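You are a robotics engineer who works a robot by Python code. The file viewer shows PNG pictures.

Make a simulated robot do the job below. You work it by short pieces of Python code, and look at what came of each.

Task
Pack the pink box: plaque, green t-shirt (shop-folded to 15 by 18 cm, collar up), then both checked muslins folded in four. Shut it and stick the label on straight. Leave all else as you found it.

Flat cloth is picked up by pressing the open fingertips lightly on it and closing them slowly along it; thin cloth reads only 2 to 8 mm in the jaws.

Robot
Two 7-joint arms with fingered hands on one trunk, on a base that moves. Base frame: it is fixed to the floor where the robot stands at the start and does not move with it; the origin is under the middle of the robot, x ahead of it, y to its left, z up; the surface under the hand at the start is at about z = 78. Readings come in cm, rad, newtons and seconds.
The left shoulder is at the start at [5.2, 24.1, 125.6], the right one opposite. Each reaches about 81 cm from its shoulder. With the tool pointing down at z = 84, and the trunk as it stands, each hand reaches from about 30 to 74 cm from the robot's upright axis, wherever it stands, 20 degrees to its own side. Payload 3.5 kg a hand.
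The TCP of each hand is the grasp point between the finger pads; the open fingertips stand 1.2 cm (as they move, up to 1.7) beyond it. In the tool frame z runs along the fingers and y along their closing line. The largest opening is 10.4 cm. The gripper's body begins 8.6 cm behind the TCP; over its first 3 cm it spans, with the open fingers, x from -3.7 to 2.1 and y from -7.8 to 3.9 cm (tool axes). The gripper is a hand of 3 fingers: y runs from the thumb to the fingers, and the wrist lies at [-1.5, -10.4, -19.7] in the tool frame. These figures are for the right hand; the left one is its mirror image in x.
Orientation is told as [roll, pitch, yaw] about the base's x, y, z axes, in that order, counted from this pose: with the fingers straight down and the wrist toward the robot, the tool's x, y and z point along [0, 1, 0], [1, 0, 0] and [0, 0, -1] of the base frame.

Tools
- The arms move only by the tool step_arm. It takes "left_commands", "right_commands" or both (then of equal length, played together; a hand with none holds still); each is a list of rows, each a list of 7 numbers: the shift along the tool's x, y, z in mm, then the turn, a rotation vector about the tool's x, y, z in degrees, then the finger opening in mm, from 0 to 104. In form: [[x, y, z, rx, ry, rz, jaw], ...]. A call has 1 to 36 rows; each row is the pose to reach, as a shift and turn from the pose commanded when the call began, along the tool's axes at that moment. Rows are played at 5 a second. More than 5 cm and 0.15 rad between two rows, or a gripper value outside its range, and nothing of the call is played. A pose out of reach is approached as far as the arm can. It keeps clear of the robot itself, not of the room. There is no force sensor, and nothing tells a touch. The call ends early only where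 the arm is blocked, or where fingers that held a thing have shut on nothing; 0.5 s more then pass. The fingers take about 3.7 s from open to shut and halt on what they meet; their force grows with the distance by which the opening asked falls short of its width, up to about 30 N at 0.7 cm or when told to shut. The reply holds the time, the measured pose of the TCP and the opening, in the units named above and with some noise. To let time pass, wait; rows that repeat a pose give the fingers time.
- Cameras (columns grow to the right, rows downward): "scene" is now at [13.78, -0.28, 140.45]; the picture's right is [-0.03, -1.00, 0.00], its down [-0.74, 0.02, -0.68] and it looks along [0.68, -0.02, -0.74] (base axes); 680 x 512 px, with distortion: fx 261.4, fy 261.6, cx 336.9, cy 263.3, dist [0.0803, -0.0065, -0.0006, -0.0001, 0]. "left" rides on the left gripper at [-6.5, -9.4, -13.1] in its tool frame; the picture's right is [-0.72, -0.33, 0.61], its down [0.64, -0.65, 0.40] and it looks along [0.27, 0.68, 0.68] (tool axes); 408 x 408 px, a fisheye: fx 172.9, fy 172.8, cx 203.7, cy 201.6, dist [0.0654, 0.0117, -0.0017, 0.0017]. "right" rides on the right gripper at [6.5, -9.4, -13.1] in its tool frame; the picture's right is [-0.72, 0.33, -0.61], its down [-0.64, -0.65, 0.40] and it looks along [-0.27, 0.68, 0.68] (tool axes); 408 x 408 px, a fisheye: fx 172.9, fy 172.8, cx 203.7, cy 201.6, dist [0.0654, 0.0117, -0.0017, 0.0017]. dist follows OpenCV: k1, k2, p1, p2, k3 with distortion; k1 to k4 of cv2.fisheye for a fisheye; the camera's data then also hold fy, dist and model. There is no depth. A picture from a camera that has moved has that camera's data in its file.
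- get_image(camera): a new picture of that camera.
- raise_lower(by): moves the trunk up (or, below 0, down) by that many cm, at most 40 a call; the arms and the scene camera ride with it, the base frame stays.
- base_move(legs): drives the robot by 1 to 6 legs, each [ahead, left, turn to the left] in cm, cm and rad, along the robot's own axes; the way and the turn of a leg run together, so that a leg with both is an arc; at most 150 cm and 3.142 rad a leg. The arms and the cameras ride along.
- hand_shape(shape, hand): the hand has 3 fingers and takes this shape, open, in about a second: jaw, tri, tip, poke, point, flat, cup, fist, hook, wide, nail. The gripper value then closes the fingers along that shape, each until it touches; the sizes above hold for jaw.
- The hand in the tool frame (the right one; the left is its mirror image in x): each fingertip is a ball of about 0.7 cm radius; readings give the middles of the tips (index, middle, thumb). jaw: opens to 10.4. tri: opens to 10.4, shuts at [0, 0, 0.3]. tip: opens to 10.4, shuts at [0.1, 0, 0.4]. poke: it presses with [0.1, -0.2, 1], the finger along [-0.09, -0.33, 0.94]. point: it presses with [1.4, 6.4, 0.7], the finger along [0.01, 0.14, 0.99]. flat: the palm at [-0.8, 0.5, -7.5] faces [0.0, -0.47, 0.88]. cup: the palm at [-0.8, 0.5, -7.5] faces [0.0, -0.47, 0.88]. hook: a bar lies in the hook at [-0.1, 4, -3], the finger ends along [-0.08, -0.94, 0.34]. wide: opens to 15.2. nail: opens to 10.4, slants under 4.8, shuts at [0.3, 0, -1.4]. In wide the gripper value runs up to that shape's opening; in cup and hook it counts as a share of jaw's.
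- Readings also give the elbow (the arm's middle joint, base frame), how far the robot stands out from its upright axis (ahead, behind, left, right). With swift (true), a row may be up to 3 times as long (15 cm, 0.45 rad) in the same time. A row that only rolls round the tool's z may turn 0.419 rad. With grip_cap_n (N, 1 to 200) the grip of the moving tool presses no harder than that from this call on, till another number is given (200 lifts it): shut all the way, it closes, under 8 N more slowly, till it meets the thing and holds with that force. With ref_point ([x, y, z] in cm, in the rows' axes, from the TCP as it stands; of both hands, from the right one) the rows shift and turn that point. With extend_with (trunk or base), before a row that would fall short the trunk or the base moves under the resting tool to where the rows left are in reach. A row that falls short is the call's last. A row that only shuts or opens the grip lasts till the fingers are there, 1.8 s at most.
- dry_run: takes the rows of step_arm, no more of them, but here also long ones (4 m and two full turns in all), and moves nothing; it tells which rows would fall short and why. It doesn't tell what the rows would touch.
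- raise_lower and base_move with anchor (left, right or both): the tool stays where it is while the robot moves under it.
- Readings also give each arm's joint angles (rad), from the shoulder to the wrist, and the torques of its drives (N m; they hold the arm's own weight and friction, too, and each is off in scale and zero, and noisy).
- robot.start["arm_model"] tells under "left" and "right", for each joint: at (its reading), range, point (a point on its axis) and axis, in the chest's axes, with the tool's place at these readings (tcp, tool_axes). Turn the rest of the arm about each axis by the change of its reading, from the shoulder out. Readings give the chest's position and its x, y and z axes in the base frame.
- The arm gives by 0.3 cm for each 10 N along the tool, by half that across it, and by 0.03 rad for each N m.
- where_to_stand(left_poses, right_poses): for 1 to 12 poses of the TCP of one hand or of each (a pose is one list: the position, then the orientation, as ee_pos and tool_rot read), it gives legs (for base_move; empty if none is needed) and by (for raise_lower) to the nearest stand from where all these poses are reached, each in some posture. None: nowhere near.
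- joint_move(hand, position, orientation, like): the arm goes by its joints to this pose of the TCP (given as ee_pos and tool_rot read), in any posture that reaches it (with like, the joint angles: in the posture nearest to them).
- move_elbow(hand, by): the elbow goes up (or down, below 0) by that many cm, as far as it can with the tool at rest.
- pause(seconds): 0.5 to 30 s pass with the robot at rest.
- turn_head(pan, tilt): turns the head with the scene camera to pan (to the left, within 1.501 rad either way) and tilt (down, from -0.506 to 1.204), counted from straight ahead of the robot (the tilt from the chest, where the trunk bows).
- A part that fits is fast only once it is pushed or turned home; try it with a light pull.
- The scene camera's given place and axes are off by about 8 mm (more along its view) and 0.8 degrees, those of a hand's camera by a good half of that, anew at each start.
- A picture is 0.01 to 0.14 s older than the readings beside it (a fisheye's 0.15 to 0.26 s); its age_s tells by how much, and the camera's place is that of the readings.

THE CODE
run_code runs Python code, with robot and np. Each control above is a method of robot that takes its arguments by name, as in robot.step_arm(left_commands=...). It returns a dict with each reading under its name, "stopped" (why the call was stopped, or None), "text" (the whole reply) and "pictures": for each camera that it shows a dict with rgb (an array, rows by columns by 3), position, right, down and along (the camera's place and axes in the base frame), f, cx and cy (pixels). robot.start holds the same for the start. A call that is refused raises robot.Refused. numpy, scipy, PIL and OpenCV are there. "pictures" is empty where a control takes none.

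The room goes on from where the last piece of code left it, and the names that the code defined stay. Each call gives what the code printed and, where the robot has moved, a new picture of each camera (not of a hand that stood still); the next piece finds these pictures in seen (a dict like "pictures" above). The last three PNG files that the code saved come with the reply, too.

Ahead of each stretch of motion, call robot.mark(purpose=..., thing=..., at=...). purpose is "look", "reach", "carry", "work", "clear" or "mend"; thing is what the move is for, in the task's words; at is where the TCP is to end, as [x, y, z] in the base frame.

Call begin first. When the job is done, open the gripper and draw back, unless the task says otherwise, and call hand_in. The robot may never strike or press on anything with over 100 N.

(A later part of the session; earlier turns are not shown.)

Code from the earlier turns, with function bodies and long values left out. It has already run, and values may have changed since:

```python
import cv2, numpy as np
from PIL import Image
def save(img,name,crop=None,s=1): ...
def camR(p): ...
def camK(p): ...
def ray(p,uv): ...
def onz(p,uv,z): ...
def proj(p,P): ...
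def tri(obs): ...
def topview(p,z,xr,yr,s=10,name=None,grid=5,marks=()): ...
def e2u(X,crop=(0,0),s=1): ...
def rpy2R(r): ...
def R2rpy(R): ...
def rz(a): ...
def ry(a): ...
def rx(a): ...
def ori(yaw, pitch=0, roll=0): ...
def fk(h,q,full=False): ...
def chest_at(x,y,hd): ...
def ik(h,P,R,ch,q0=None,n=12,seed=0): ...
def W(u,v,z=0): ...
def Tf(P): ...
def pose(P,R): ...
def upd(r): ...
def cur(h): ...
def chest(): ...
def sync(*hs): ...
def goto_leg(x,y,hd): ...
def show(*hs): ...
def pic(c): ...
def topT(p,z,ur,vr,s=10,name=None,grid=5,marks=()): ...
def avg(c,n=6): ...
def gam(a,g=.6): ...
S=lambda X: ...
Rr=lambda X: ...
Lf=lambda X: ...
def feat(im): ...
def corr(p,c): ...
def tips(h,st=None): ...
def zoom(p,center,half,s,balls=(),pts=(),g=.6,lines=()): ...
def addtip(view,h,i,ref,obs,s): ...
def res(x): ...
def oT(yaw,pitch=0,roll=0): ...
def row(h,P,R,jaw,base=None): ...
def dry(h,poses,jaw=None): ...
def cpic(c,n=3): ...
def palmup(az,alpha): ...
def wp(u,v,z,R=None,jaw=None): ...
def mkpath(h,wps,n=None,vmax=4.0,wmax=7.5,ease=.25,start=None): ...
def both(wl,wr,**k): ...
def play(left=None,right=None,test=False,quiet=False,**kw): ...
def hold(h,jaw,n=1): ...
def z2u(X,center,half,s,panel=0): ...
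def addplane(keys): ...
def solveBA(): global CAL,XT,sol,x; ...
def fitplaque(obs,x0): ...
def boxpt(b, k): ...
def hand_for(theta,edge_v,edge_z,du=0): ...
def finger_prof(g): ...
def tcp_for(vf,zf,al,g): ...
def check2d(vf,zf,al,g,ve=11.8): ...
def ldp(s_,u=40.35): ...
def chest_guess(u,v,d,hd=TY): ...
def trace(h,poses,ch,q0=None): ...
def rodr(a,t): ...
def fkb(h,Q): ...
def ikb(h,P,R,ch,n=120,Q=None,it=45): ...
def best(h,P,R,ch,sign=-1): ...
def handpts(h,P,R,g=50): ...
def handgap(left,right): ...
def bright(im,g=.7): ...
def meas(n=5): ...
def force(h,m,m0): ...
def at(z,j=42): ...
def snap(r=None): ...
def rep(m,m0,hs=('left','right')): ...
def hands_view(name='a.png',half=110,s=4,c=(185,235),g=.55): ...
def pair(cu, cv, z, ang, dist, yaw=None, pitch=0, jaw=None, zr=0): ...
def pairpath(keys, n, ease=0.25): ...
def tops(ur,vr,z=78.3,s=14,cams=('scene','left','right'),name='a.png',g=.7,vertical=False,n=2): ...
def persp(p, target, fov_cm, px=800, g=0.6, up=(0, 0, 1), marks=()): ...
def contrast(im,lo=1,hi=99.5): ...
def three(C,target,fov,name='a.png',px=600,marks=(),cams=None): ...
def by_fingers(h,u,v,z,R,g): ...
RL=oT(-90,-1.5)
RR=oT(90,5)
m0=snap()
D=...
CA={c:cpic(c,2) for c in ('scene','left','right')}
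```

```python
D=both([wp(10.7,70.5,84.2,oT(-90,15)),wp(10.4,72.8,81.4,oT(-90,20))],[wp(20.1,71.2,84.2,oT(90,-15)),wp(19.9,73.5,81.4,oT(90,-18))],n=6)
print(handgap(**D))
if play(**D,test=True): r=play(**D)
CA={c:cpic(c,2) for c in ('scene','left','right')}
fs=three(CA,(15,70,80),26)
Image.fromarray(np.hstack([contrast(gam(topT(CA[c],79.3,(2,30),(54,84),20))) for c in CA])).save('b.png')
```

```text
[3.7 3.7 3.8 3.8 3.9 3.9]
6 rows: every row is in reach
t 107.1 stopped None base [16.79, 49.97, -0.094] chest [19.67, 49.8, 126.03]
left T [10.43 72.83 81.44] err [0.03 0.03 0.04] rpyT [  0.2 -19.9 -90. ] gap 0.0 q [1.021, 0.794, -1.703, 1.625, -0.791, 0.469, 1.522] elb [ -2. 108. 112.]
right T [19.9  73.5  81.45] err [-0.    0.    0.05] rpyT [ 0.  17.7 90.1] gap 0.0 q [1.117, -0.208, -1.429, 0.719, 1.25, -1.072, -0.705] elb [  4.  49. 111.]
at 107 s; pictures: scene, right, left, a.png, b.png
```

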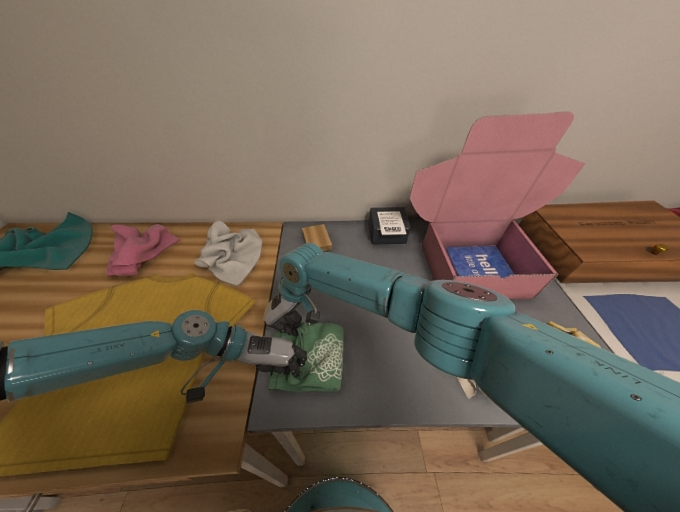

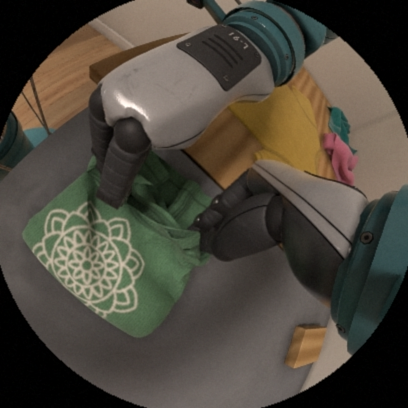

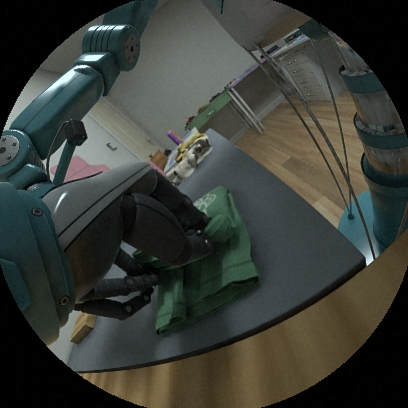

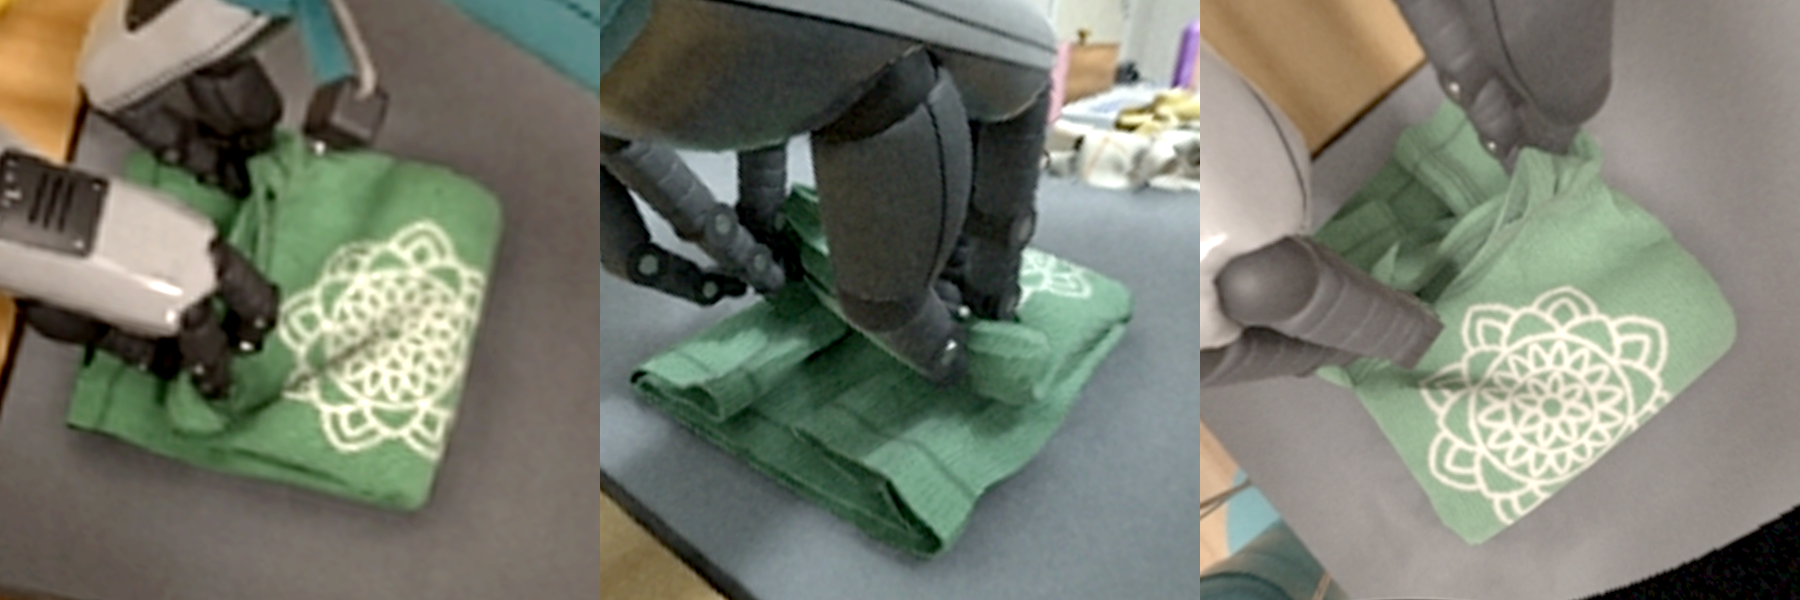

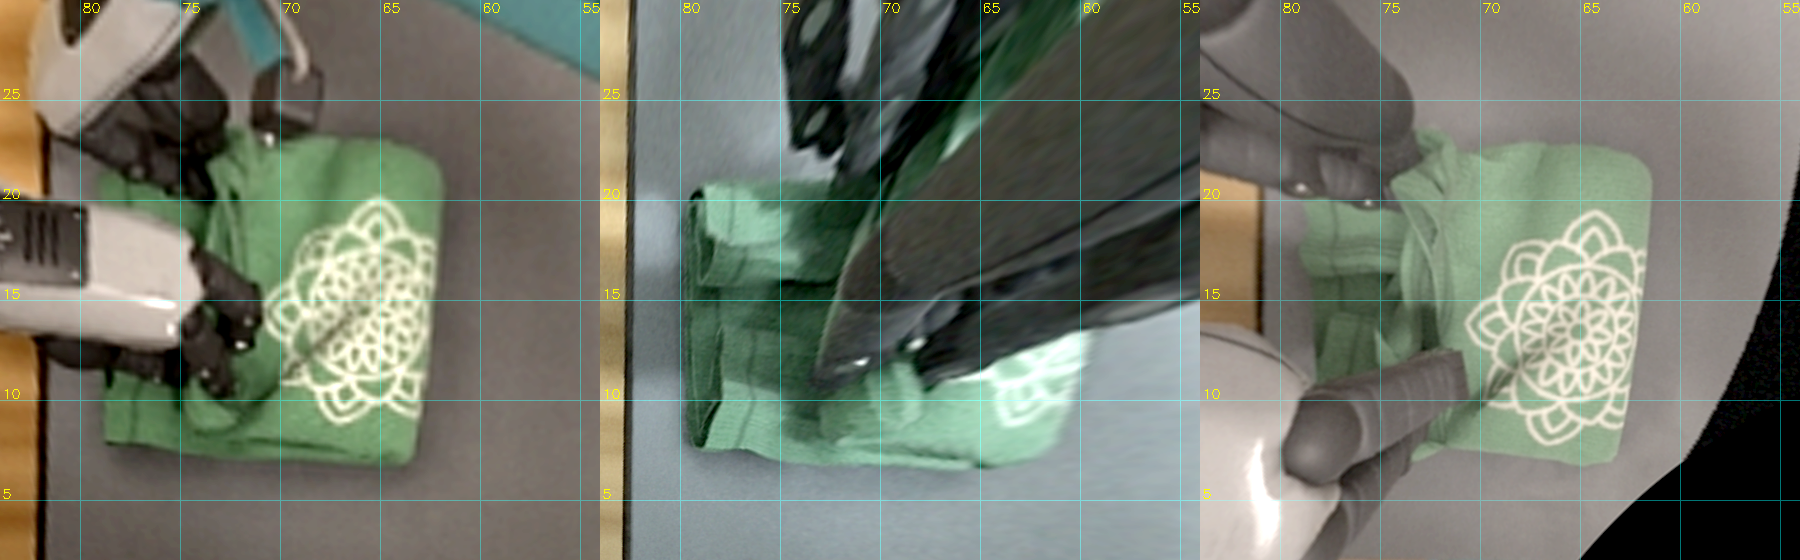

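```python
D=both([wp(10.4,74.6,81.8,oT(-90,20)),wp(10.3,76.2,81.2,oT(-90,20))],[wp(19.9,75.5,81.8,oT(90,-12)),wp(19.8,77.4,81.2,oT(90,-8))],n=5)
if play(**D,test=True): r=play(**D)
CA={c:cpic(c,2) for c in ('scene','left','right')}
fs=three(CA,(15,73,80),26)
Image.fromarray(np.hstack([contrast(gam(topT(CA[c],80,(2,30),(56,86),20))) for c in CA])).save('b.png')
```

```text
5 rows: every row is in reach
t 108.8 stopped None base [16.79, 49.97, -0.094] chest [19.66, 49.8, 126.02]
left T [10.31 76.25 81.23] err [0.01 0.05 0.03] rpyT [  0.2 -19.8 -90.1] gap 0.0 q [0.983, 0.867, -1.655, 1.611, -0.75, 0.545, 1.436] elb [ -4. 109. 112.]
right T [19.82 77.41 81.19] err [ 0.02  0.01 -0.01] rpyT [-0.1  7.7 90. ] gap 0.0 q [1.094, -0.243, -1.417, 0.644, 1.389, -0.923, -0.831] elb [  3.  50. 111.]
at 112 s; pictures: scene, right, left, a.png, b.png
```

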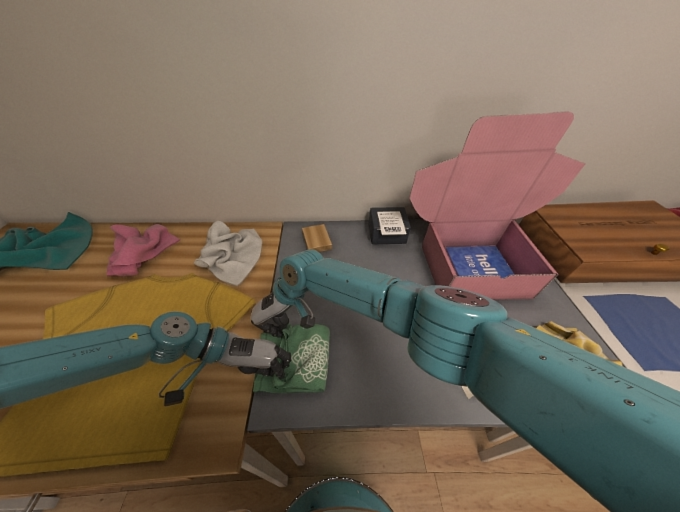

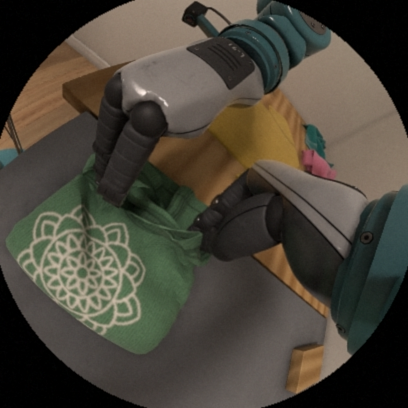

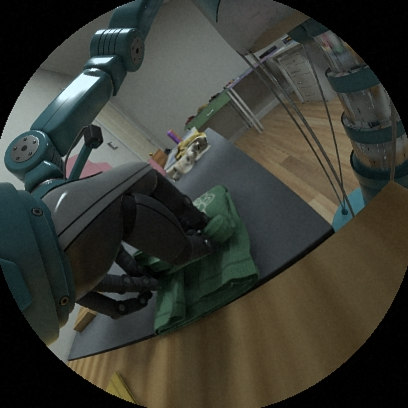

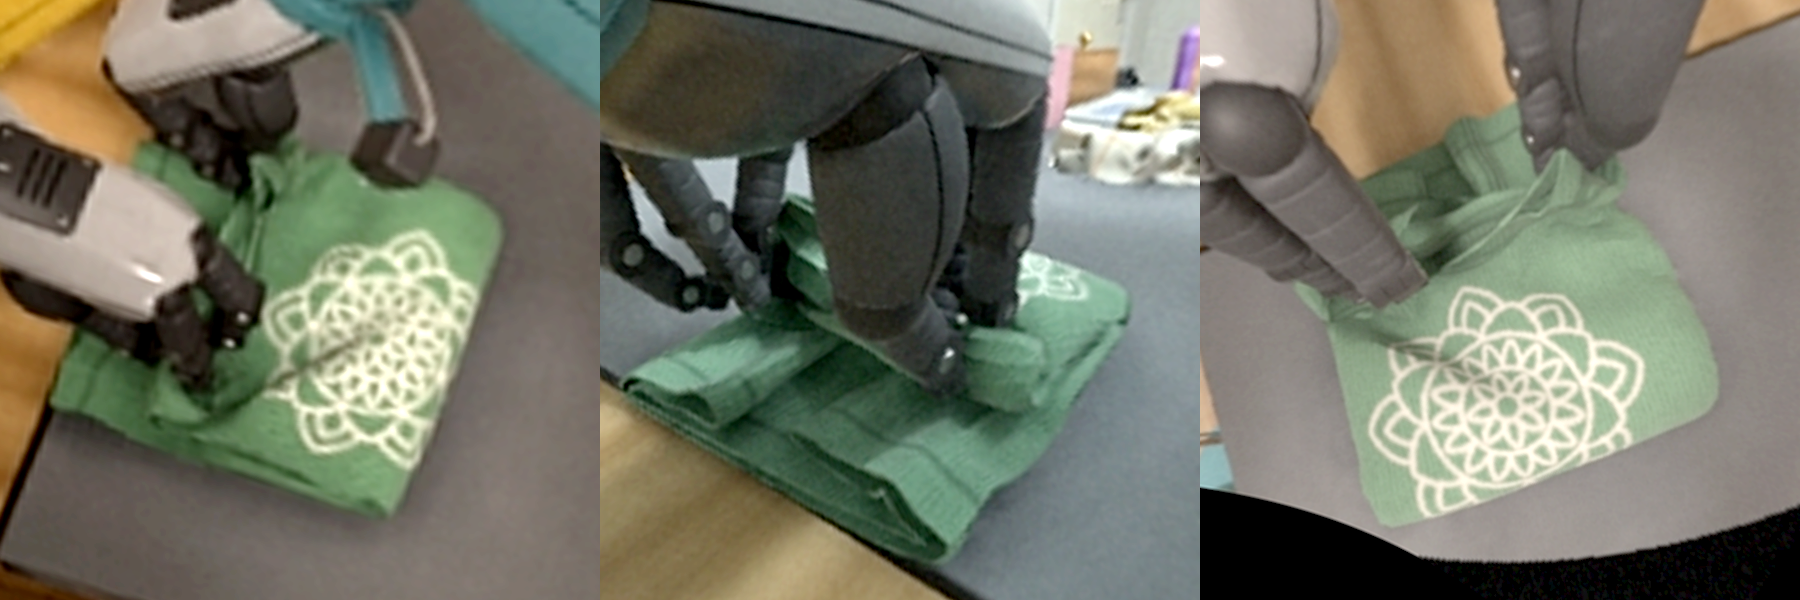

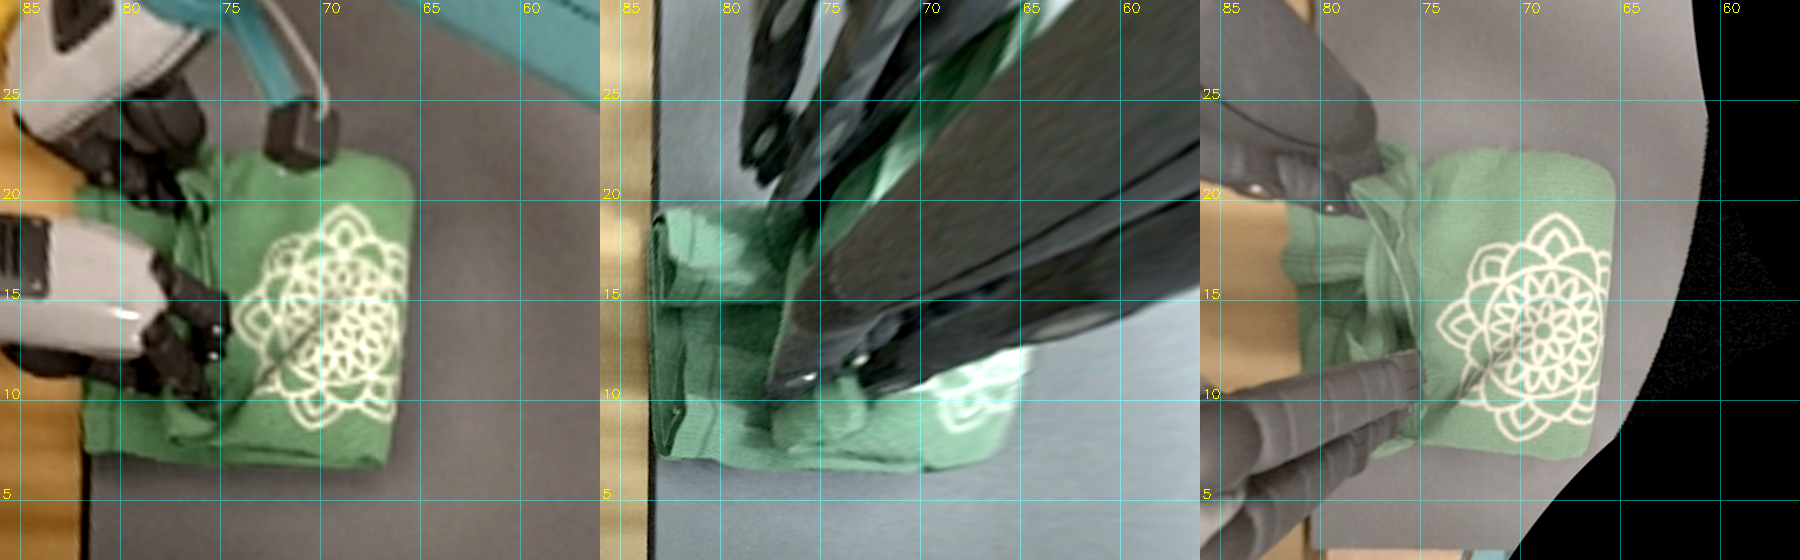

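```python
robot.mark(purpose='mend',thing='green t-shirt',at=list(W(19.6,81.2,81.4)))
def two(keys,n,start=None,ease=.25):
    L=[wp(10.2,v,z,oT(-90,pl)) for v,z,pl,pr in keys]; R_=[wp(19.7,v+1.3,z,oT(90,pr)) for v,z,pl,pr in keys]
    return dict(left=mkpath('left',L,n=n,ease=ease,start=start and start['left'][-1]),right=mkpath('right',R_,n=n,ease=ease,start=start and start['right'][-1]))
A=two([(73,85,14,-6),(69,89.5,6,-2),(67,93.5,0,0)],8)
B=two([(71.6,90,8,-3),(76.6,85,15,-5),(79.8,81.4,20,-6)],11,A)
D={h:A[h]+B[h] for h in A}
print(handgap(**D))
if play(**D,test=True): r=play(**D)
CA={c:cpic(c,1) for c in ('scene','left','right')}
fs=three(CA,(15,75,80),26)
Image.fromarray(np.hstack([contrast(gam(topT(CA[c],80,(2,30),(60,90),20))) for c in CA])).save('b.png')
```

```text
[3.9 3.9 3.8 3.8 3.8 3.7 3.5 3.5 3.5 3.6 3.8 3.8 3.8 3.8 3.8 3.9 3.9 3.9 3.9]
19 rows: right hand would fall short: row 19 (row 19: joint 2 at its end (1 is at the shoulder); short by 0.4 cm and 0.0 rad; the last pose is in reach with the trunk moved by -10.0 cm; with extend_with the robot looks for a place from which the rows are in reach)
at 114 s; pictures: scene, a.png, b.png
```

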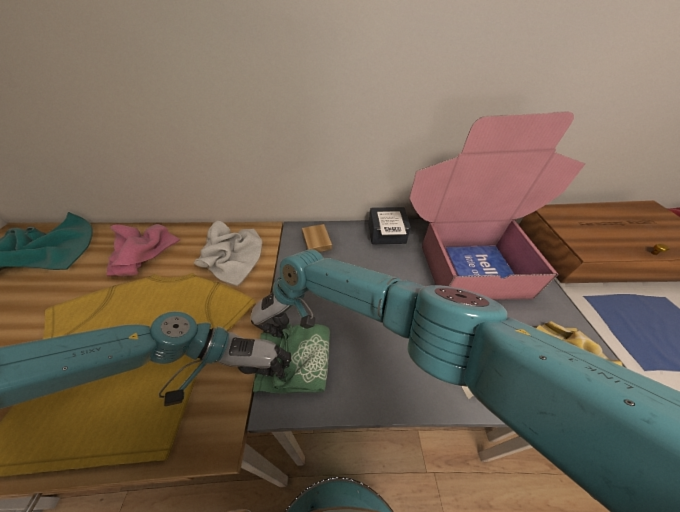

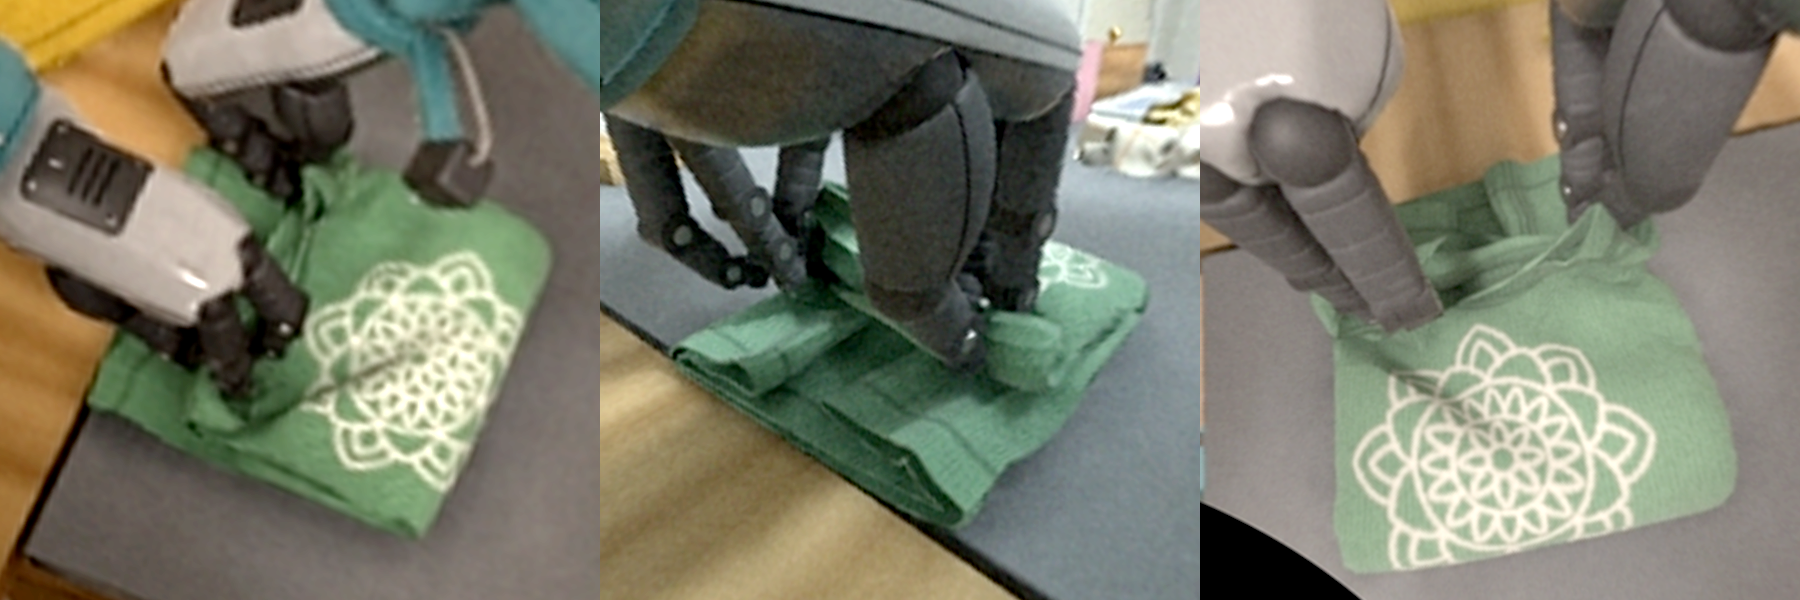

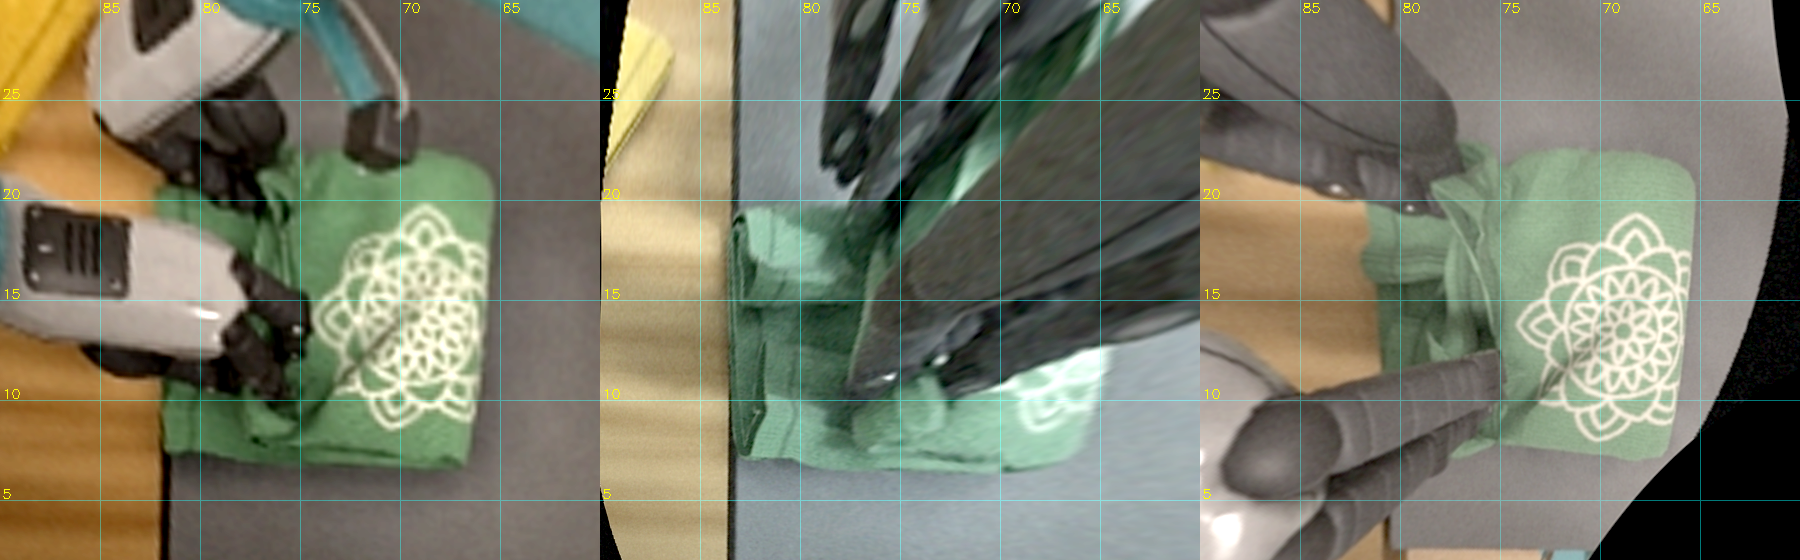

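```python
A=two([(73,85,14,-4),(69,89.5,6,0),(67,93.5,0,0)],8)
B=two([(71.6,90,8,1),(76.6,85,15,3),(79.8,81.4,20,4)],11,A)
D={h:A[h]+B[h] for h in A}
print(handgap(**D))
if play(**D,test=True): r=play(**D)
CA={c:cpic(c,1) for c in ('scene','left','right')}
fs=three(CA,(15,75,80),26)
Image.fromarray(np.hstack([contrast(gam(topT(CA[c],80,(2,30),(60,90),20))) for c in CA])).save('b.png')
```

```text
[3.9 3.9 3.9 3.8 3.8 3.8 3.6 3.5 3.5 3.7 3.8 3.8 3.9 3.9 4.  4.1 4.2 4.3 4.3]
19 rows: every row is in reach
t 122.0 stopped None base [16.79, 49.97, -0.094] chest [19.65, 49.82, 126.03]
left T [10.19 79.83 81.44] err [-0.01  0.03  0.04] rpyT [ -0.2 -19.7 -90. ] gap 0.0 q [0.993, 0.939, -1.665, 1.595, -0.667, 0.614, 1.339] elb [ -5. 111. 113.]
right T [19.74 81.16 81.41] err [0.04 0.06 0.01] rpyT [-0.2 -3.9 90.2] gap 0.0 q [1.066, -0.274, -1.408, 0.552, 1.63, -0.784, -1.063] elb [  3.  51. 110.]
at 122 s; pictures: scene, right, left, a.png, b.png
```

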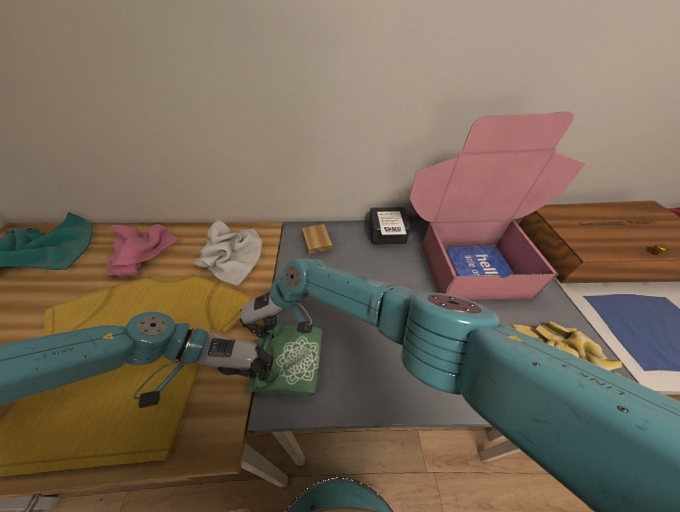

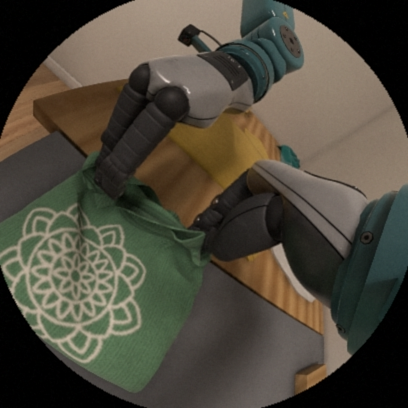

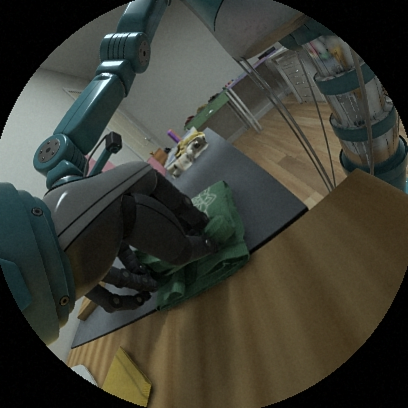

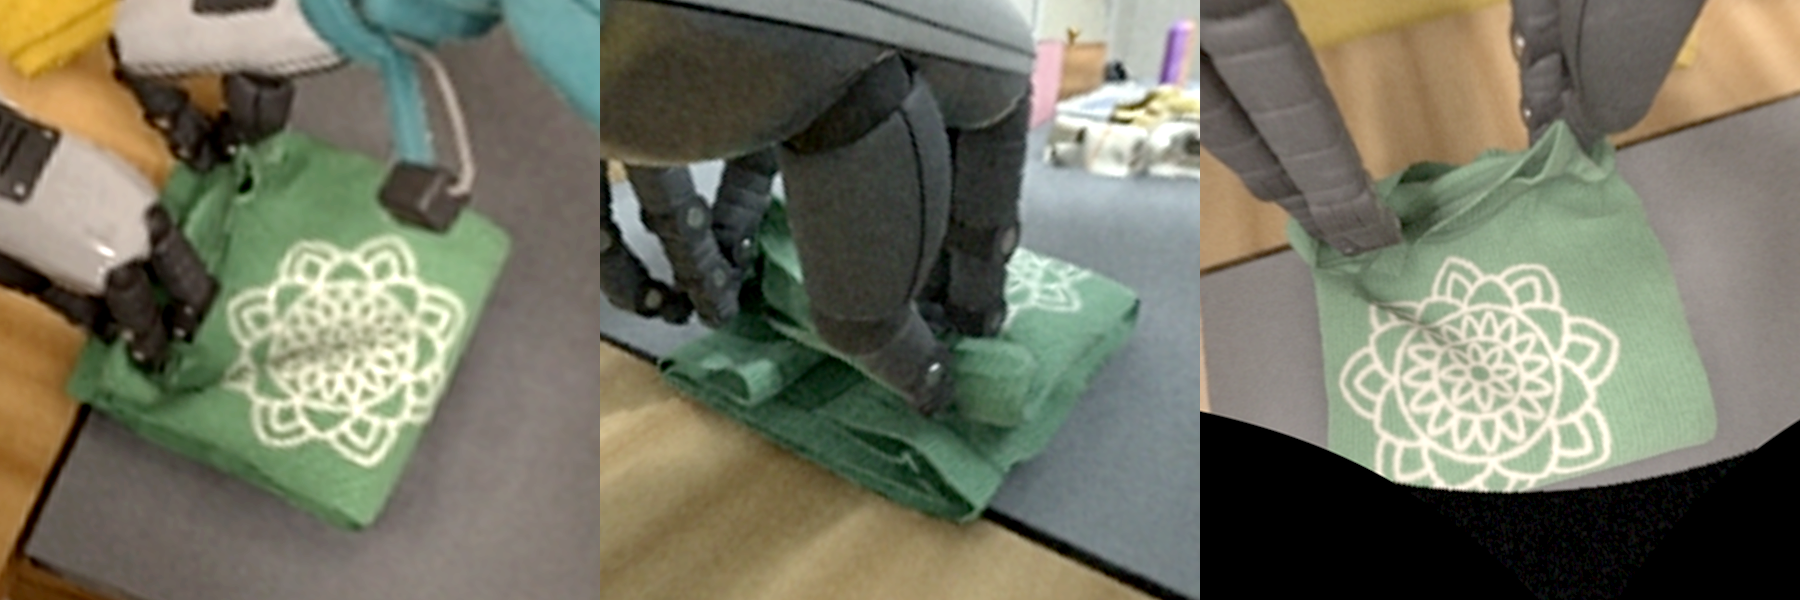

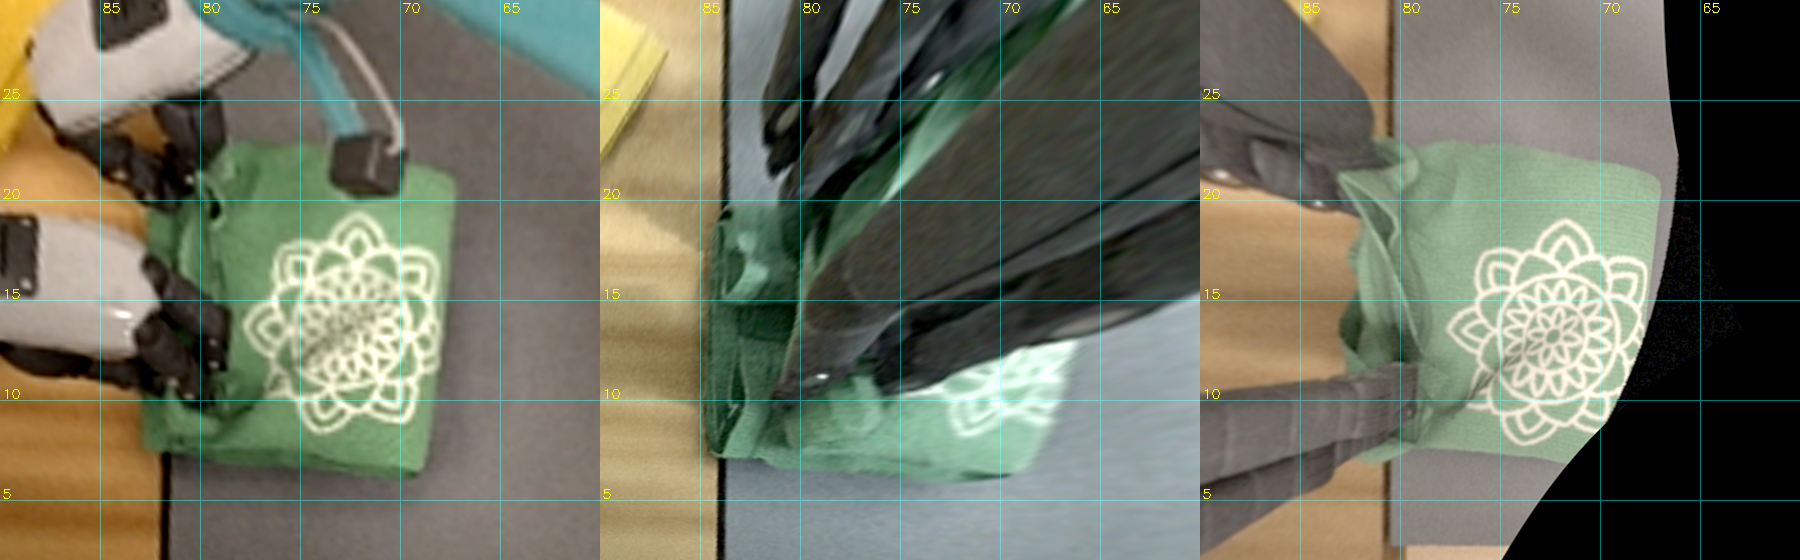

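```python
robot.mark(purpose='clear',thing='green t-shirt',at=list(W(10.2,80,87)))
Ls=[(10.2,79.9,81.6,14,18),(10.2,80,82,27,14),(10.2,80.1,82.7,38,10),(10.2,80.2,84,42,6),(10.6,80,85.6,42,2),(11,79.5,87,42,0),(11.5,79,87.5,42,0)]
Rs=[(19.7,81.1,81.6,14,4),(19.7,81.1,82,27,4),(19.7,81,82.7,38,4),(19.9,80.8,84,42,4),(20.4,79.5,86,42,4),(21.3,76.5,88,42,4),(22,74,89,42,4)]
D=dict(left=[(W(*a[:3]),oT(-90,a[4]),a[3]) for a in Ls],right=[(W(*a[:3]),oT(90,a[4]),a[3]) for a in Rs])
print(handgap(**D))
if play(**D,test=True): r=play(**D)
CA={c:cpic(c,2) for c in ('scene','left','right')}
fs=three(CA,(15,78,80),24)
Image.fromarray(np.hstack([contrast(gam(topT(CA[c],80,(2,30),(60,90),20))) for c in CA])).save('b.png')
```

```text
[4.2 4.1 4.  4.1 4.4 5.2 5.5]
7 rows: every row is in reach
t 124.5 stopped None base [16.78, 49.97, -0.094] chest [19.65, 49.83, 125.99]
left T [11.48 79.02 87.53] err [-0.02  0.02  0.03] rpyT [  0.3   0.  -90. ] gap 4.07 q [1.628, 0.829, -2.189, 1.892, -1.229, 0.442, 2.25] elb [  1. 109. 123.]
right T [21.96 73.96 89.04] err [-0.04 -0.04  0.04] rpyT [ 0.  -3.9 90.1] gap 4.04 q [1.203, 0.075, -1.426, 1.068, 1.611, -0.881, -0.796] elb [  6.  41. 113.]
at 125 s; pictures: scene, right, left, a.png, b.png
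```

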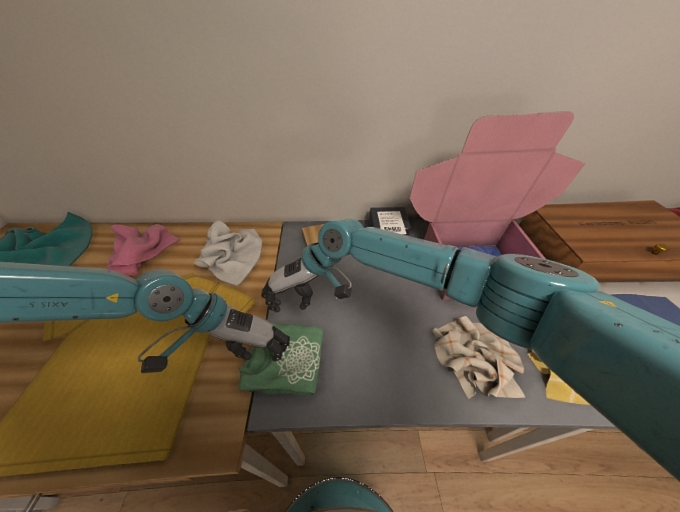

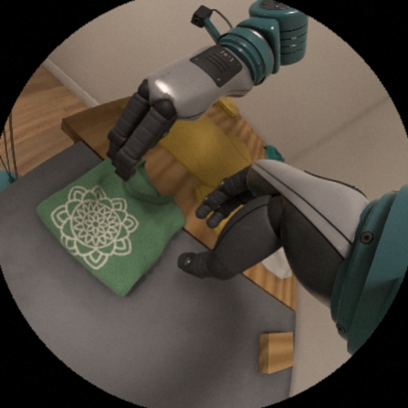

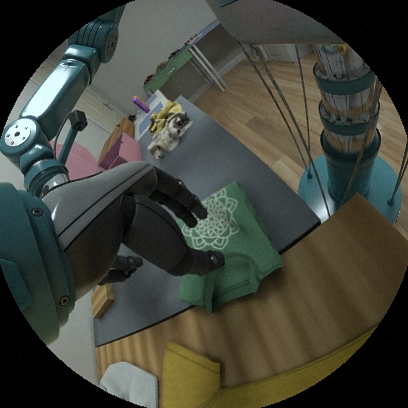

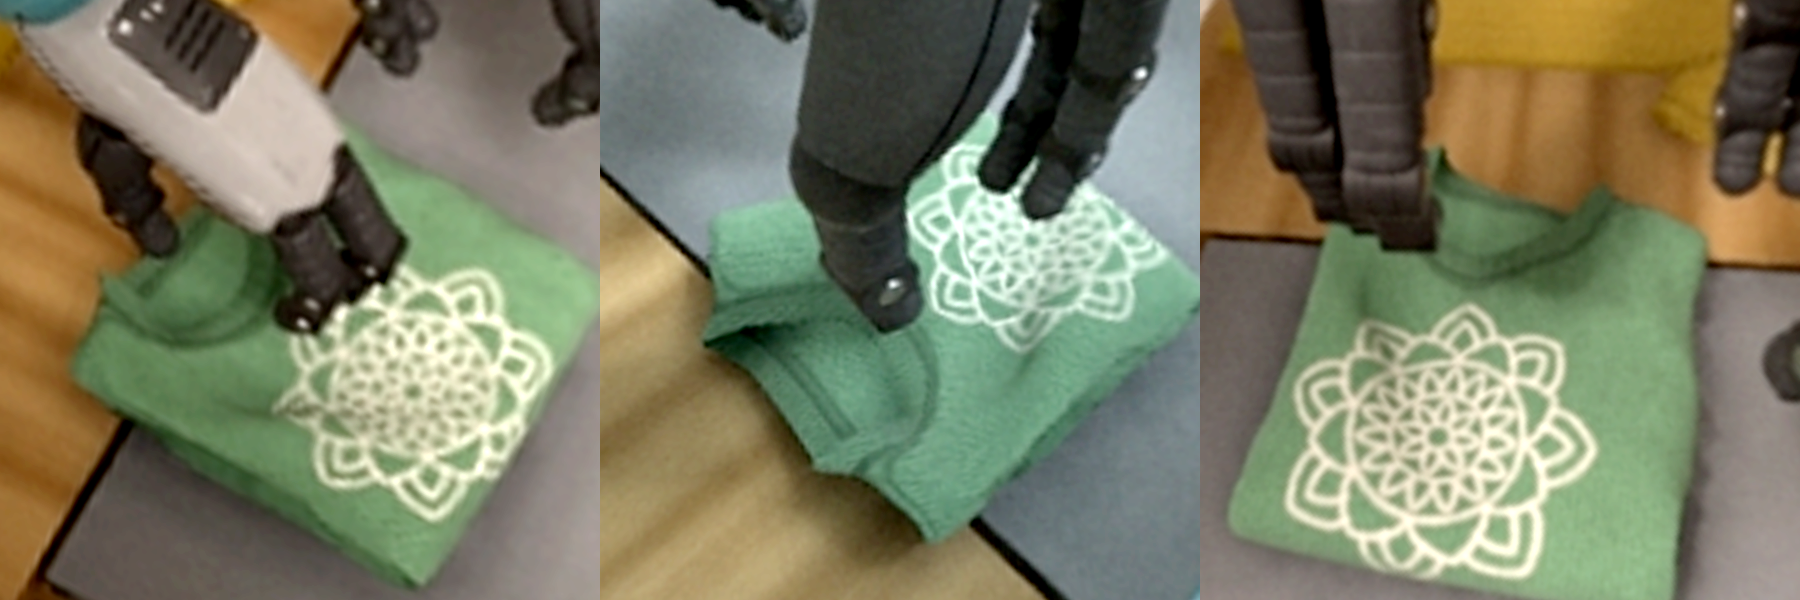

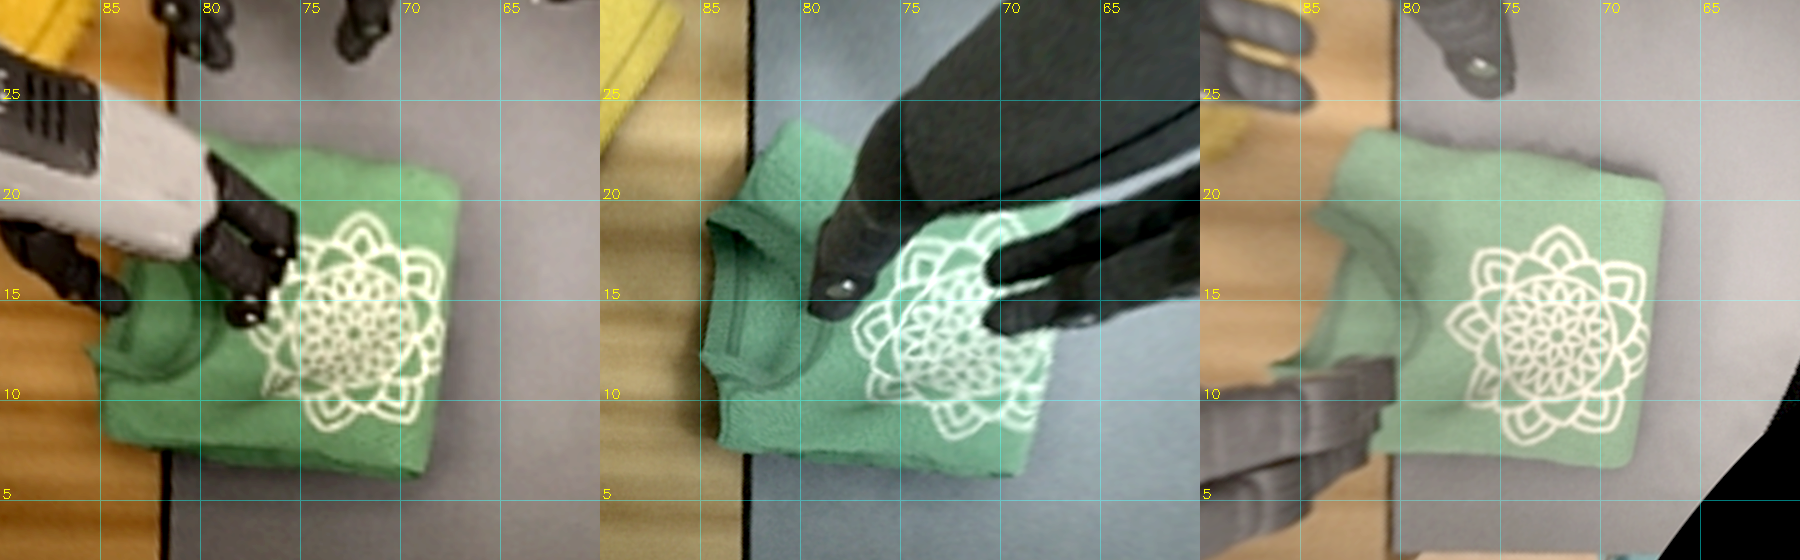

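```python
robot.mark(purpose='reach',thing='green t-shirt',at=list(W(13.9,69.4,79.4)))
RL=oT(-97,-8.5)
Lp=mkpath('left',[wp(12.6,75,87,oT(-93,-3),38),wp(13.9,69.4,83,RL,36)],n=12)+[(W(13.9,69.4,z),RL,36) for z in (81.5,80.3,79.7,79.4)]
Rp=mkpath('right',[wp(24,60,96,oT(70,8)),wp(20,38,110,oT(35,20))],n=16)
print(handgap(Lp,Rp))
m0=snap()
if play(left=Lp,right=Rp,test=True): r=play(left=Lp,right=Rp)
rep(snap(),m0,('left',))
```

```text
[ 5.7  5.9  6.1  6.8  8.   9.5 10.9 12.8 15.1 17.8 20.8 23.9 27.5 29.9 31.3 31.7]
16 rows: every row is in reach
t 128.3 stopped None base [16.78, 49.97, -0.094] chest [19.66, 49.8, 125.93]
left T [13.93 69.33 79.53] err [ 0.03 -0.07  0.13] rpyT [  0.    8.6 -96.8] gap 3.64 q [1.475, 0.33, -2.201, 1.491, -1.286, 0.456, 2.375] elb [  8.  96. 119.]
right T [ 19.92  38.03 110.02] err [-0.08  0.03  0.02] rpyT [ -0.1 -20.   34.8] gap 4.04 q [1.236, 1.454, -1.15, 2.21, 1.339, -0.616, 0.23] elb [-15.  11. 124.]
left [13.93 69.33 79.53] F [-0.7 -1.5  1.5] [ 1.66 -0.68 -1.91 -0.22 -0.32  0.13  0.04] [-0.64  2.41  0.4   1.11  2.39  0.43  0.03 -2.63  0.3 ] 3.64
at 128 s; pictures: scene, right, left
```

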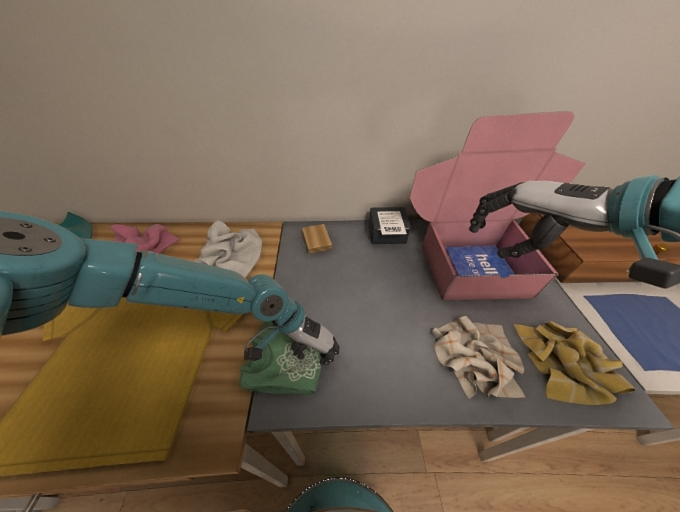

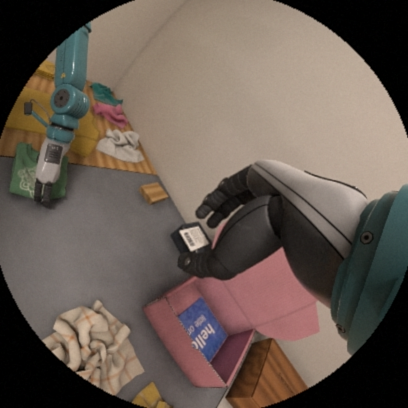

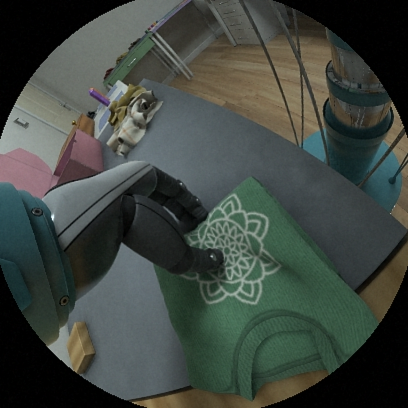

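```python
robot.mark(purpose='carry',thing='green t-shirt',at=list(W(40.4,15,82)))
play(left=hold('left',0),quiet=True); rep(snap(),m0,('left',))
r=play(left=mkpath('left',[wp(13.9,69.6,81.5,oT(-97,-6)),wp(14,71,85.5,oT(-96,-3))],n=5))
CA={c:cpic(c,2) for c in ('scene','left','right')}
fs=three(CA,(14,75,82),26)
```

```text
left [13.87 69.39 79.48] F [-1.2 -1.6 -0.1] [ 1.81 -0.17 -1.06 -0.67 -0.2   0.05 -0.03] [-0.64  0.56  0.54  1.43  0.2   0.41  0.02 -1.02  0.36] 0.0
t 132.7 stopped None base [16.79, 49.97, -0.094] chest [19.69, 49.78, 125.92]
left T [14.04 70.96 85.51] err [ 0.04 -0.04  0.01] rpyT [  0.2   3.2 -96. ] gap 0.0 q [1.567, 0.506, -2.133, 1.672, -1.227, 0.487, 2.316] elb [  6. 101. 122.]
at 134 s; pictures: scene, left, a.png
```

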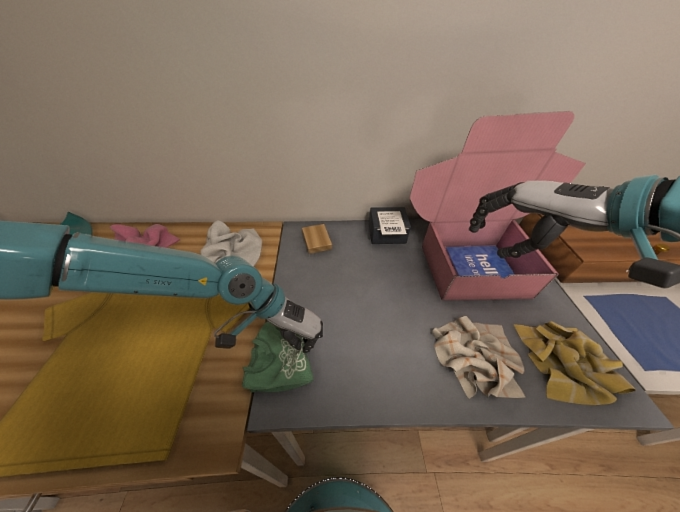

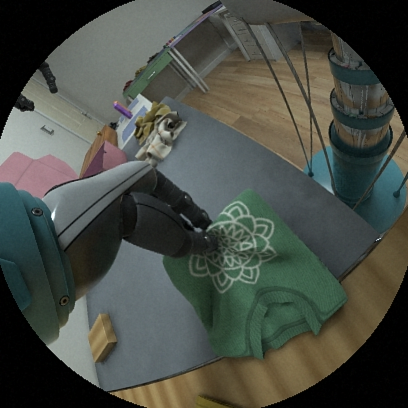

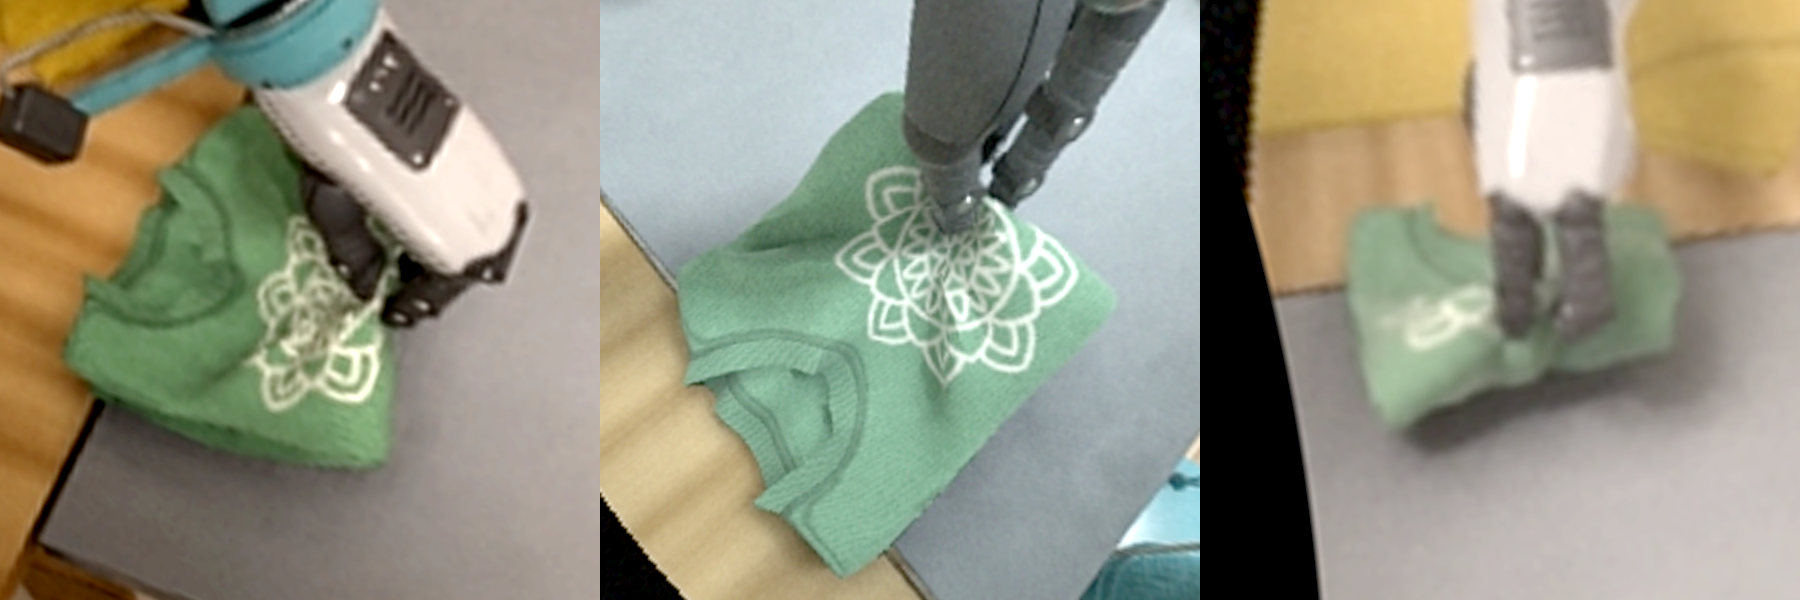

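```python
A=mkpath('left',[wp(14.6,73.5,91,oT(-94,0)),wp(16,75,97,oT(-92,4)),wp(20,74,102,oT(-91,8))],n=10)
if play(left=A,test=True): r=play(left=A)
CA={c:cpic(c,2) for c in ('scene','left','right')}
fs=three(CA,(20,74,92),30)
```

```text
10 rows: every row is in reach
t 136.4 stopped None base [16.79, 49.97, -0.094] chest [19.69, 49.81, 125.93]
left T [ 19.98  73.99 102.01] err [-0.02 -0.01  0.01] rpyT [ -0.1  -8.  -91.3] gap 0.0 q [1.723, 0.75, -1.845, 1.676, -0.881, 0.792, 2.126] elb [  3. 107. 126.]
at 138 s; pictures: scene, left, a.png
```

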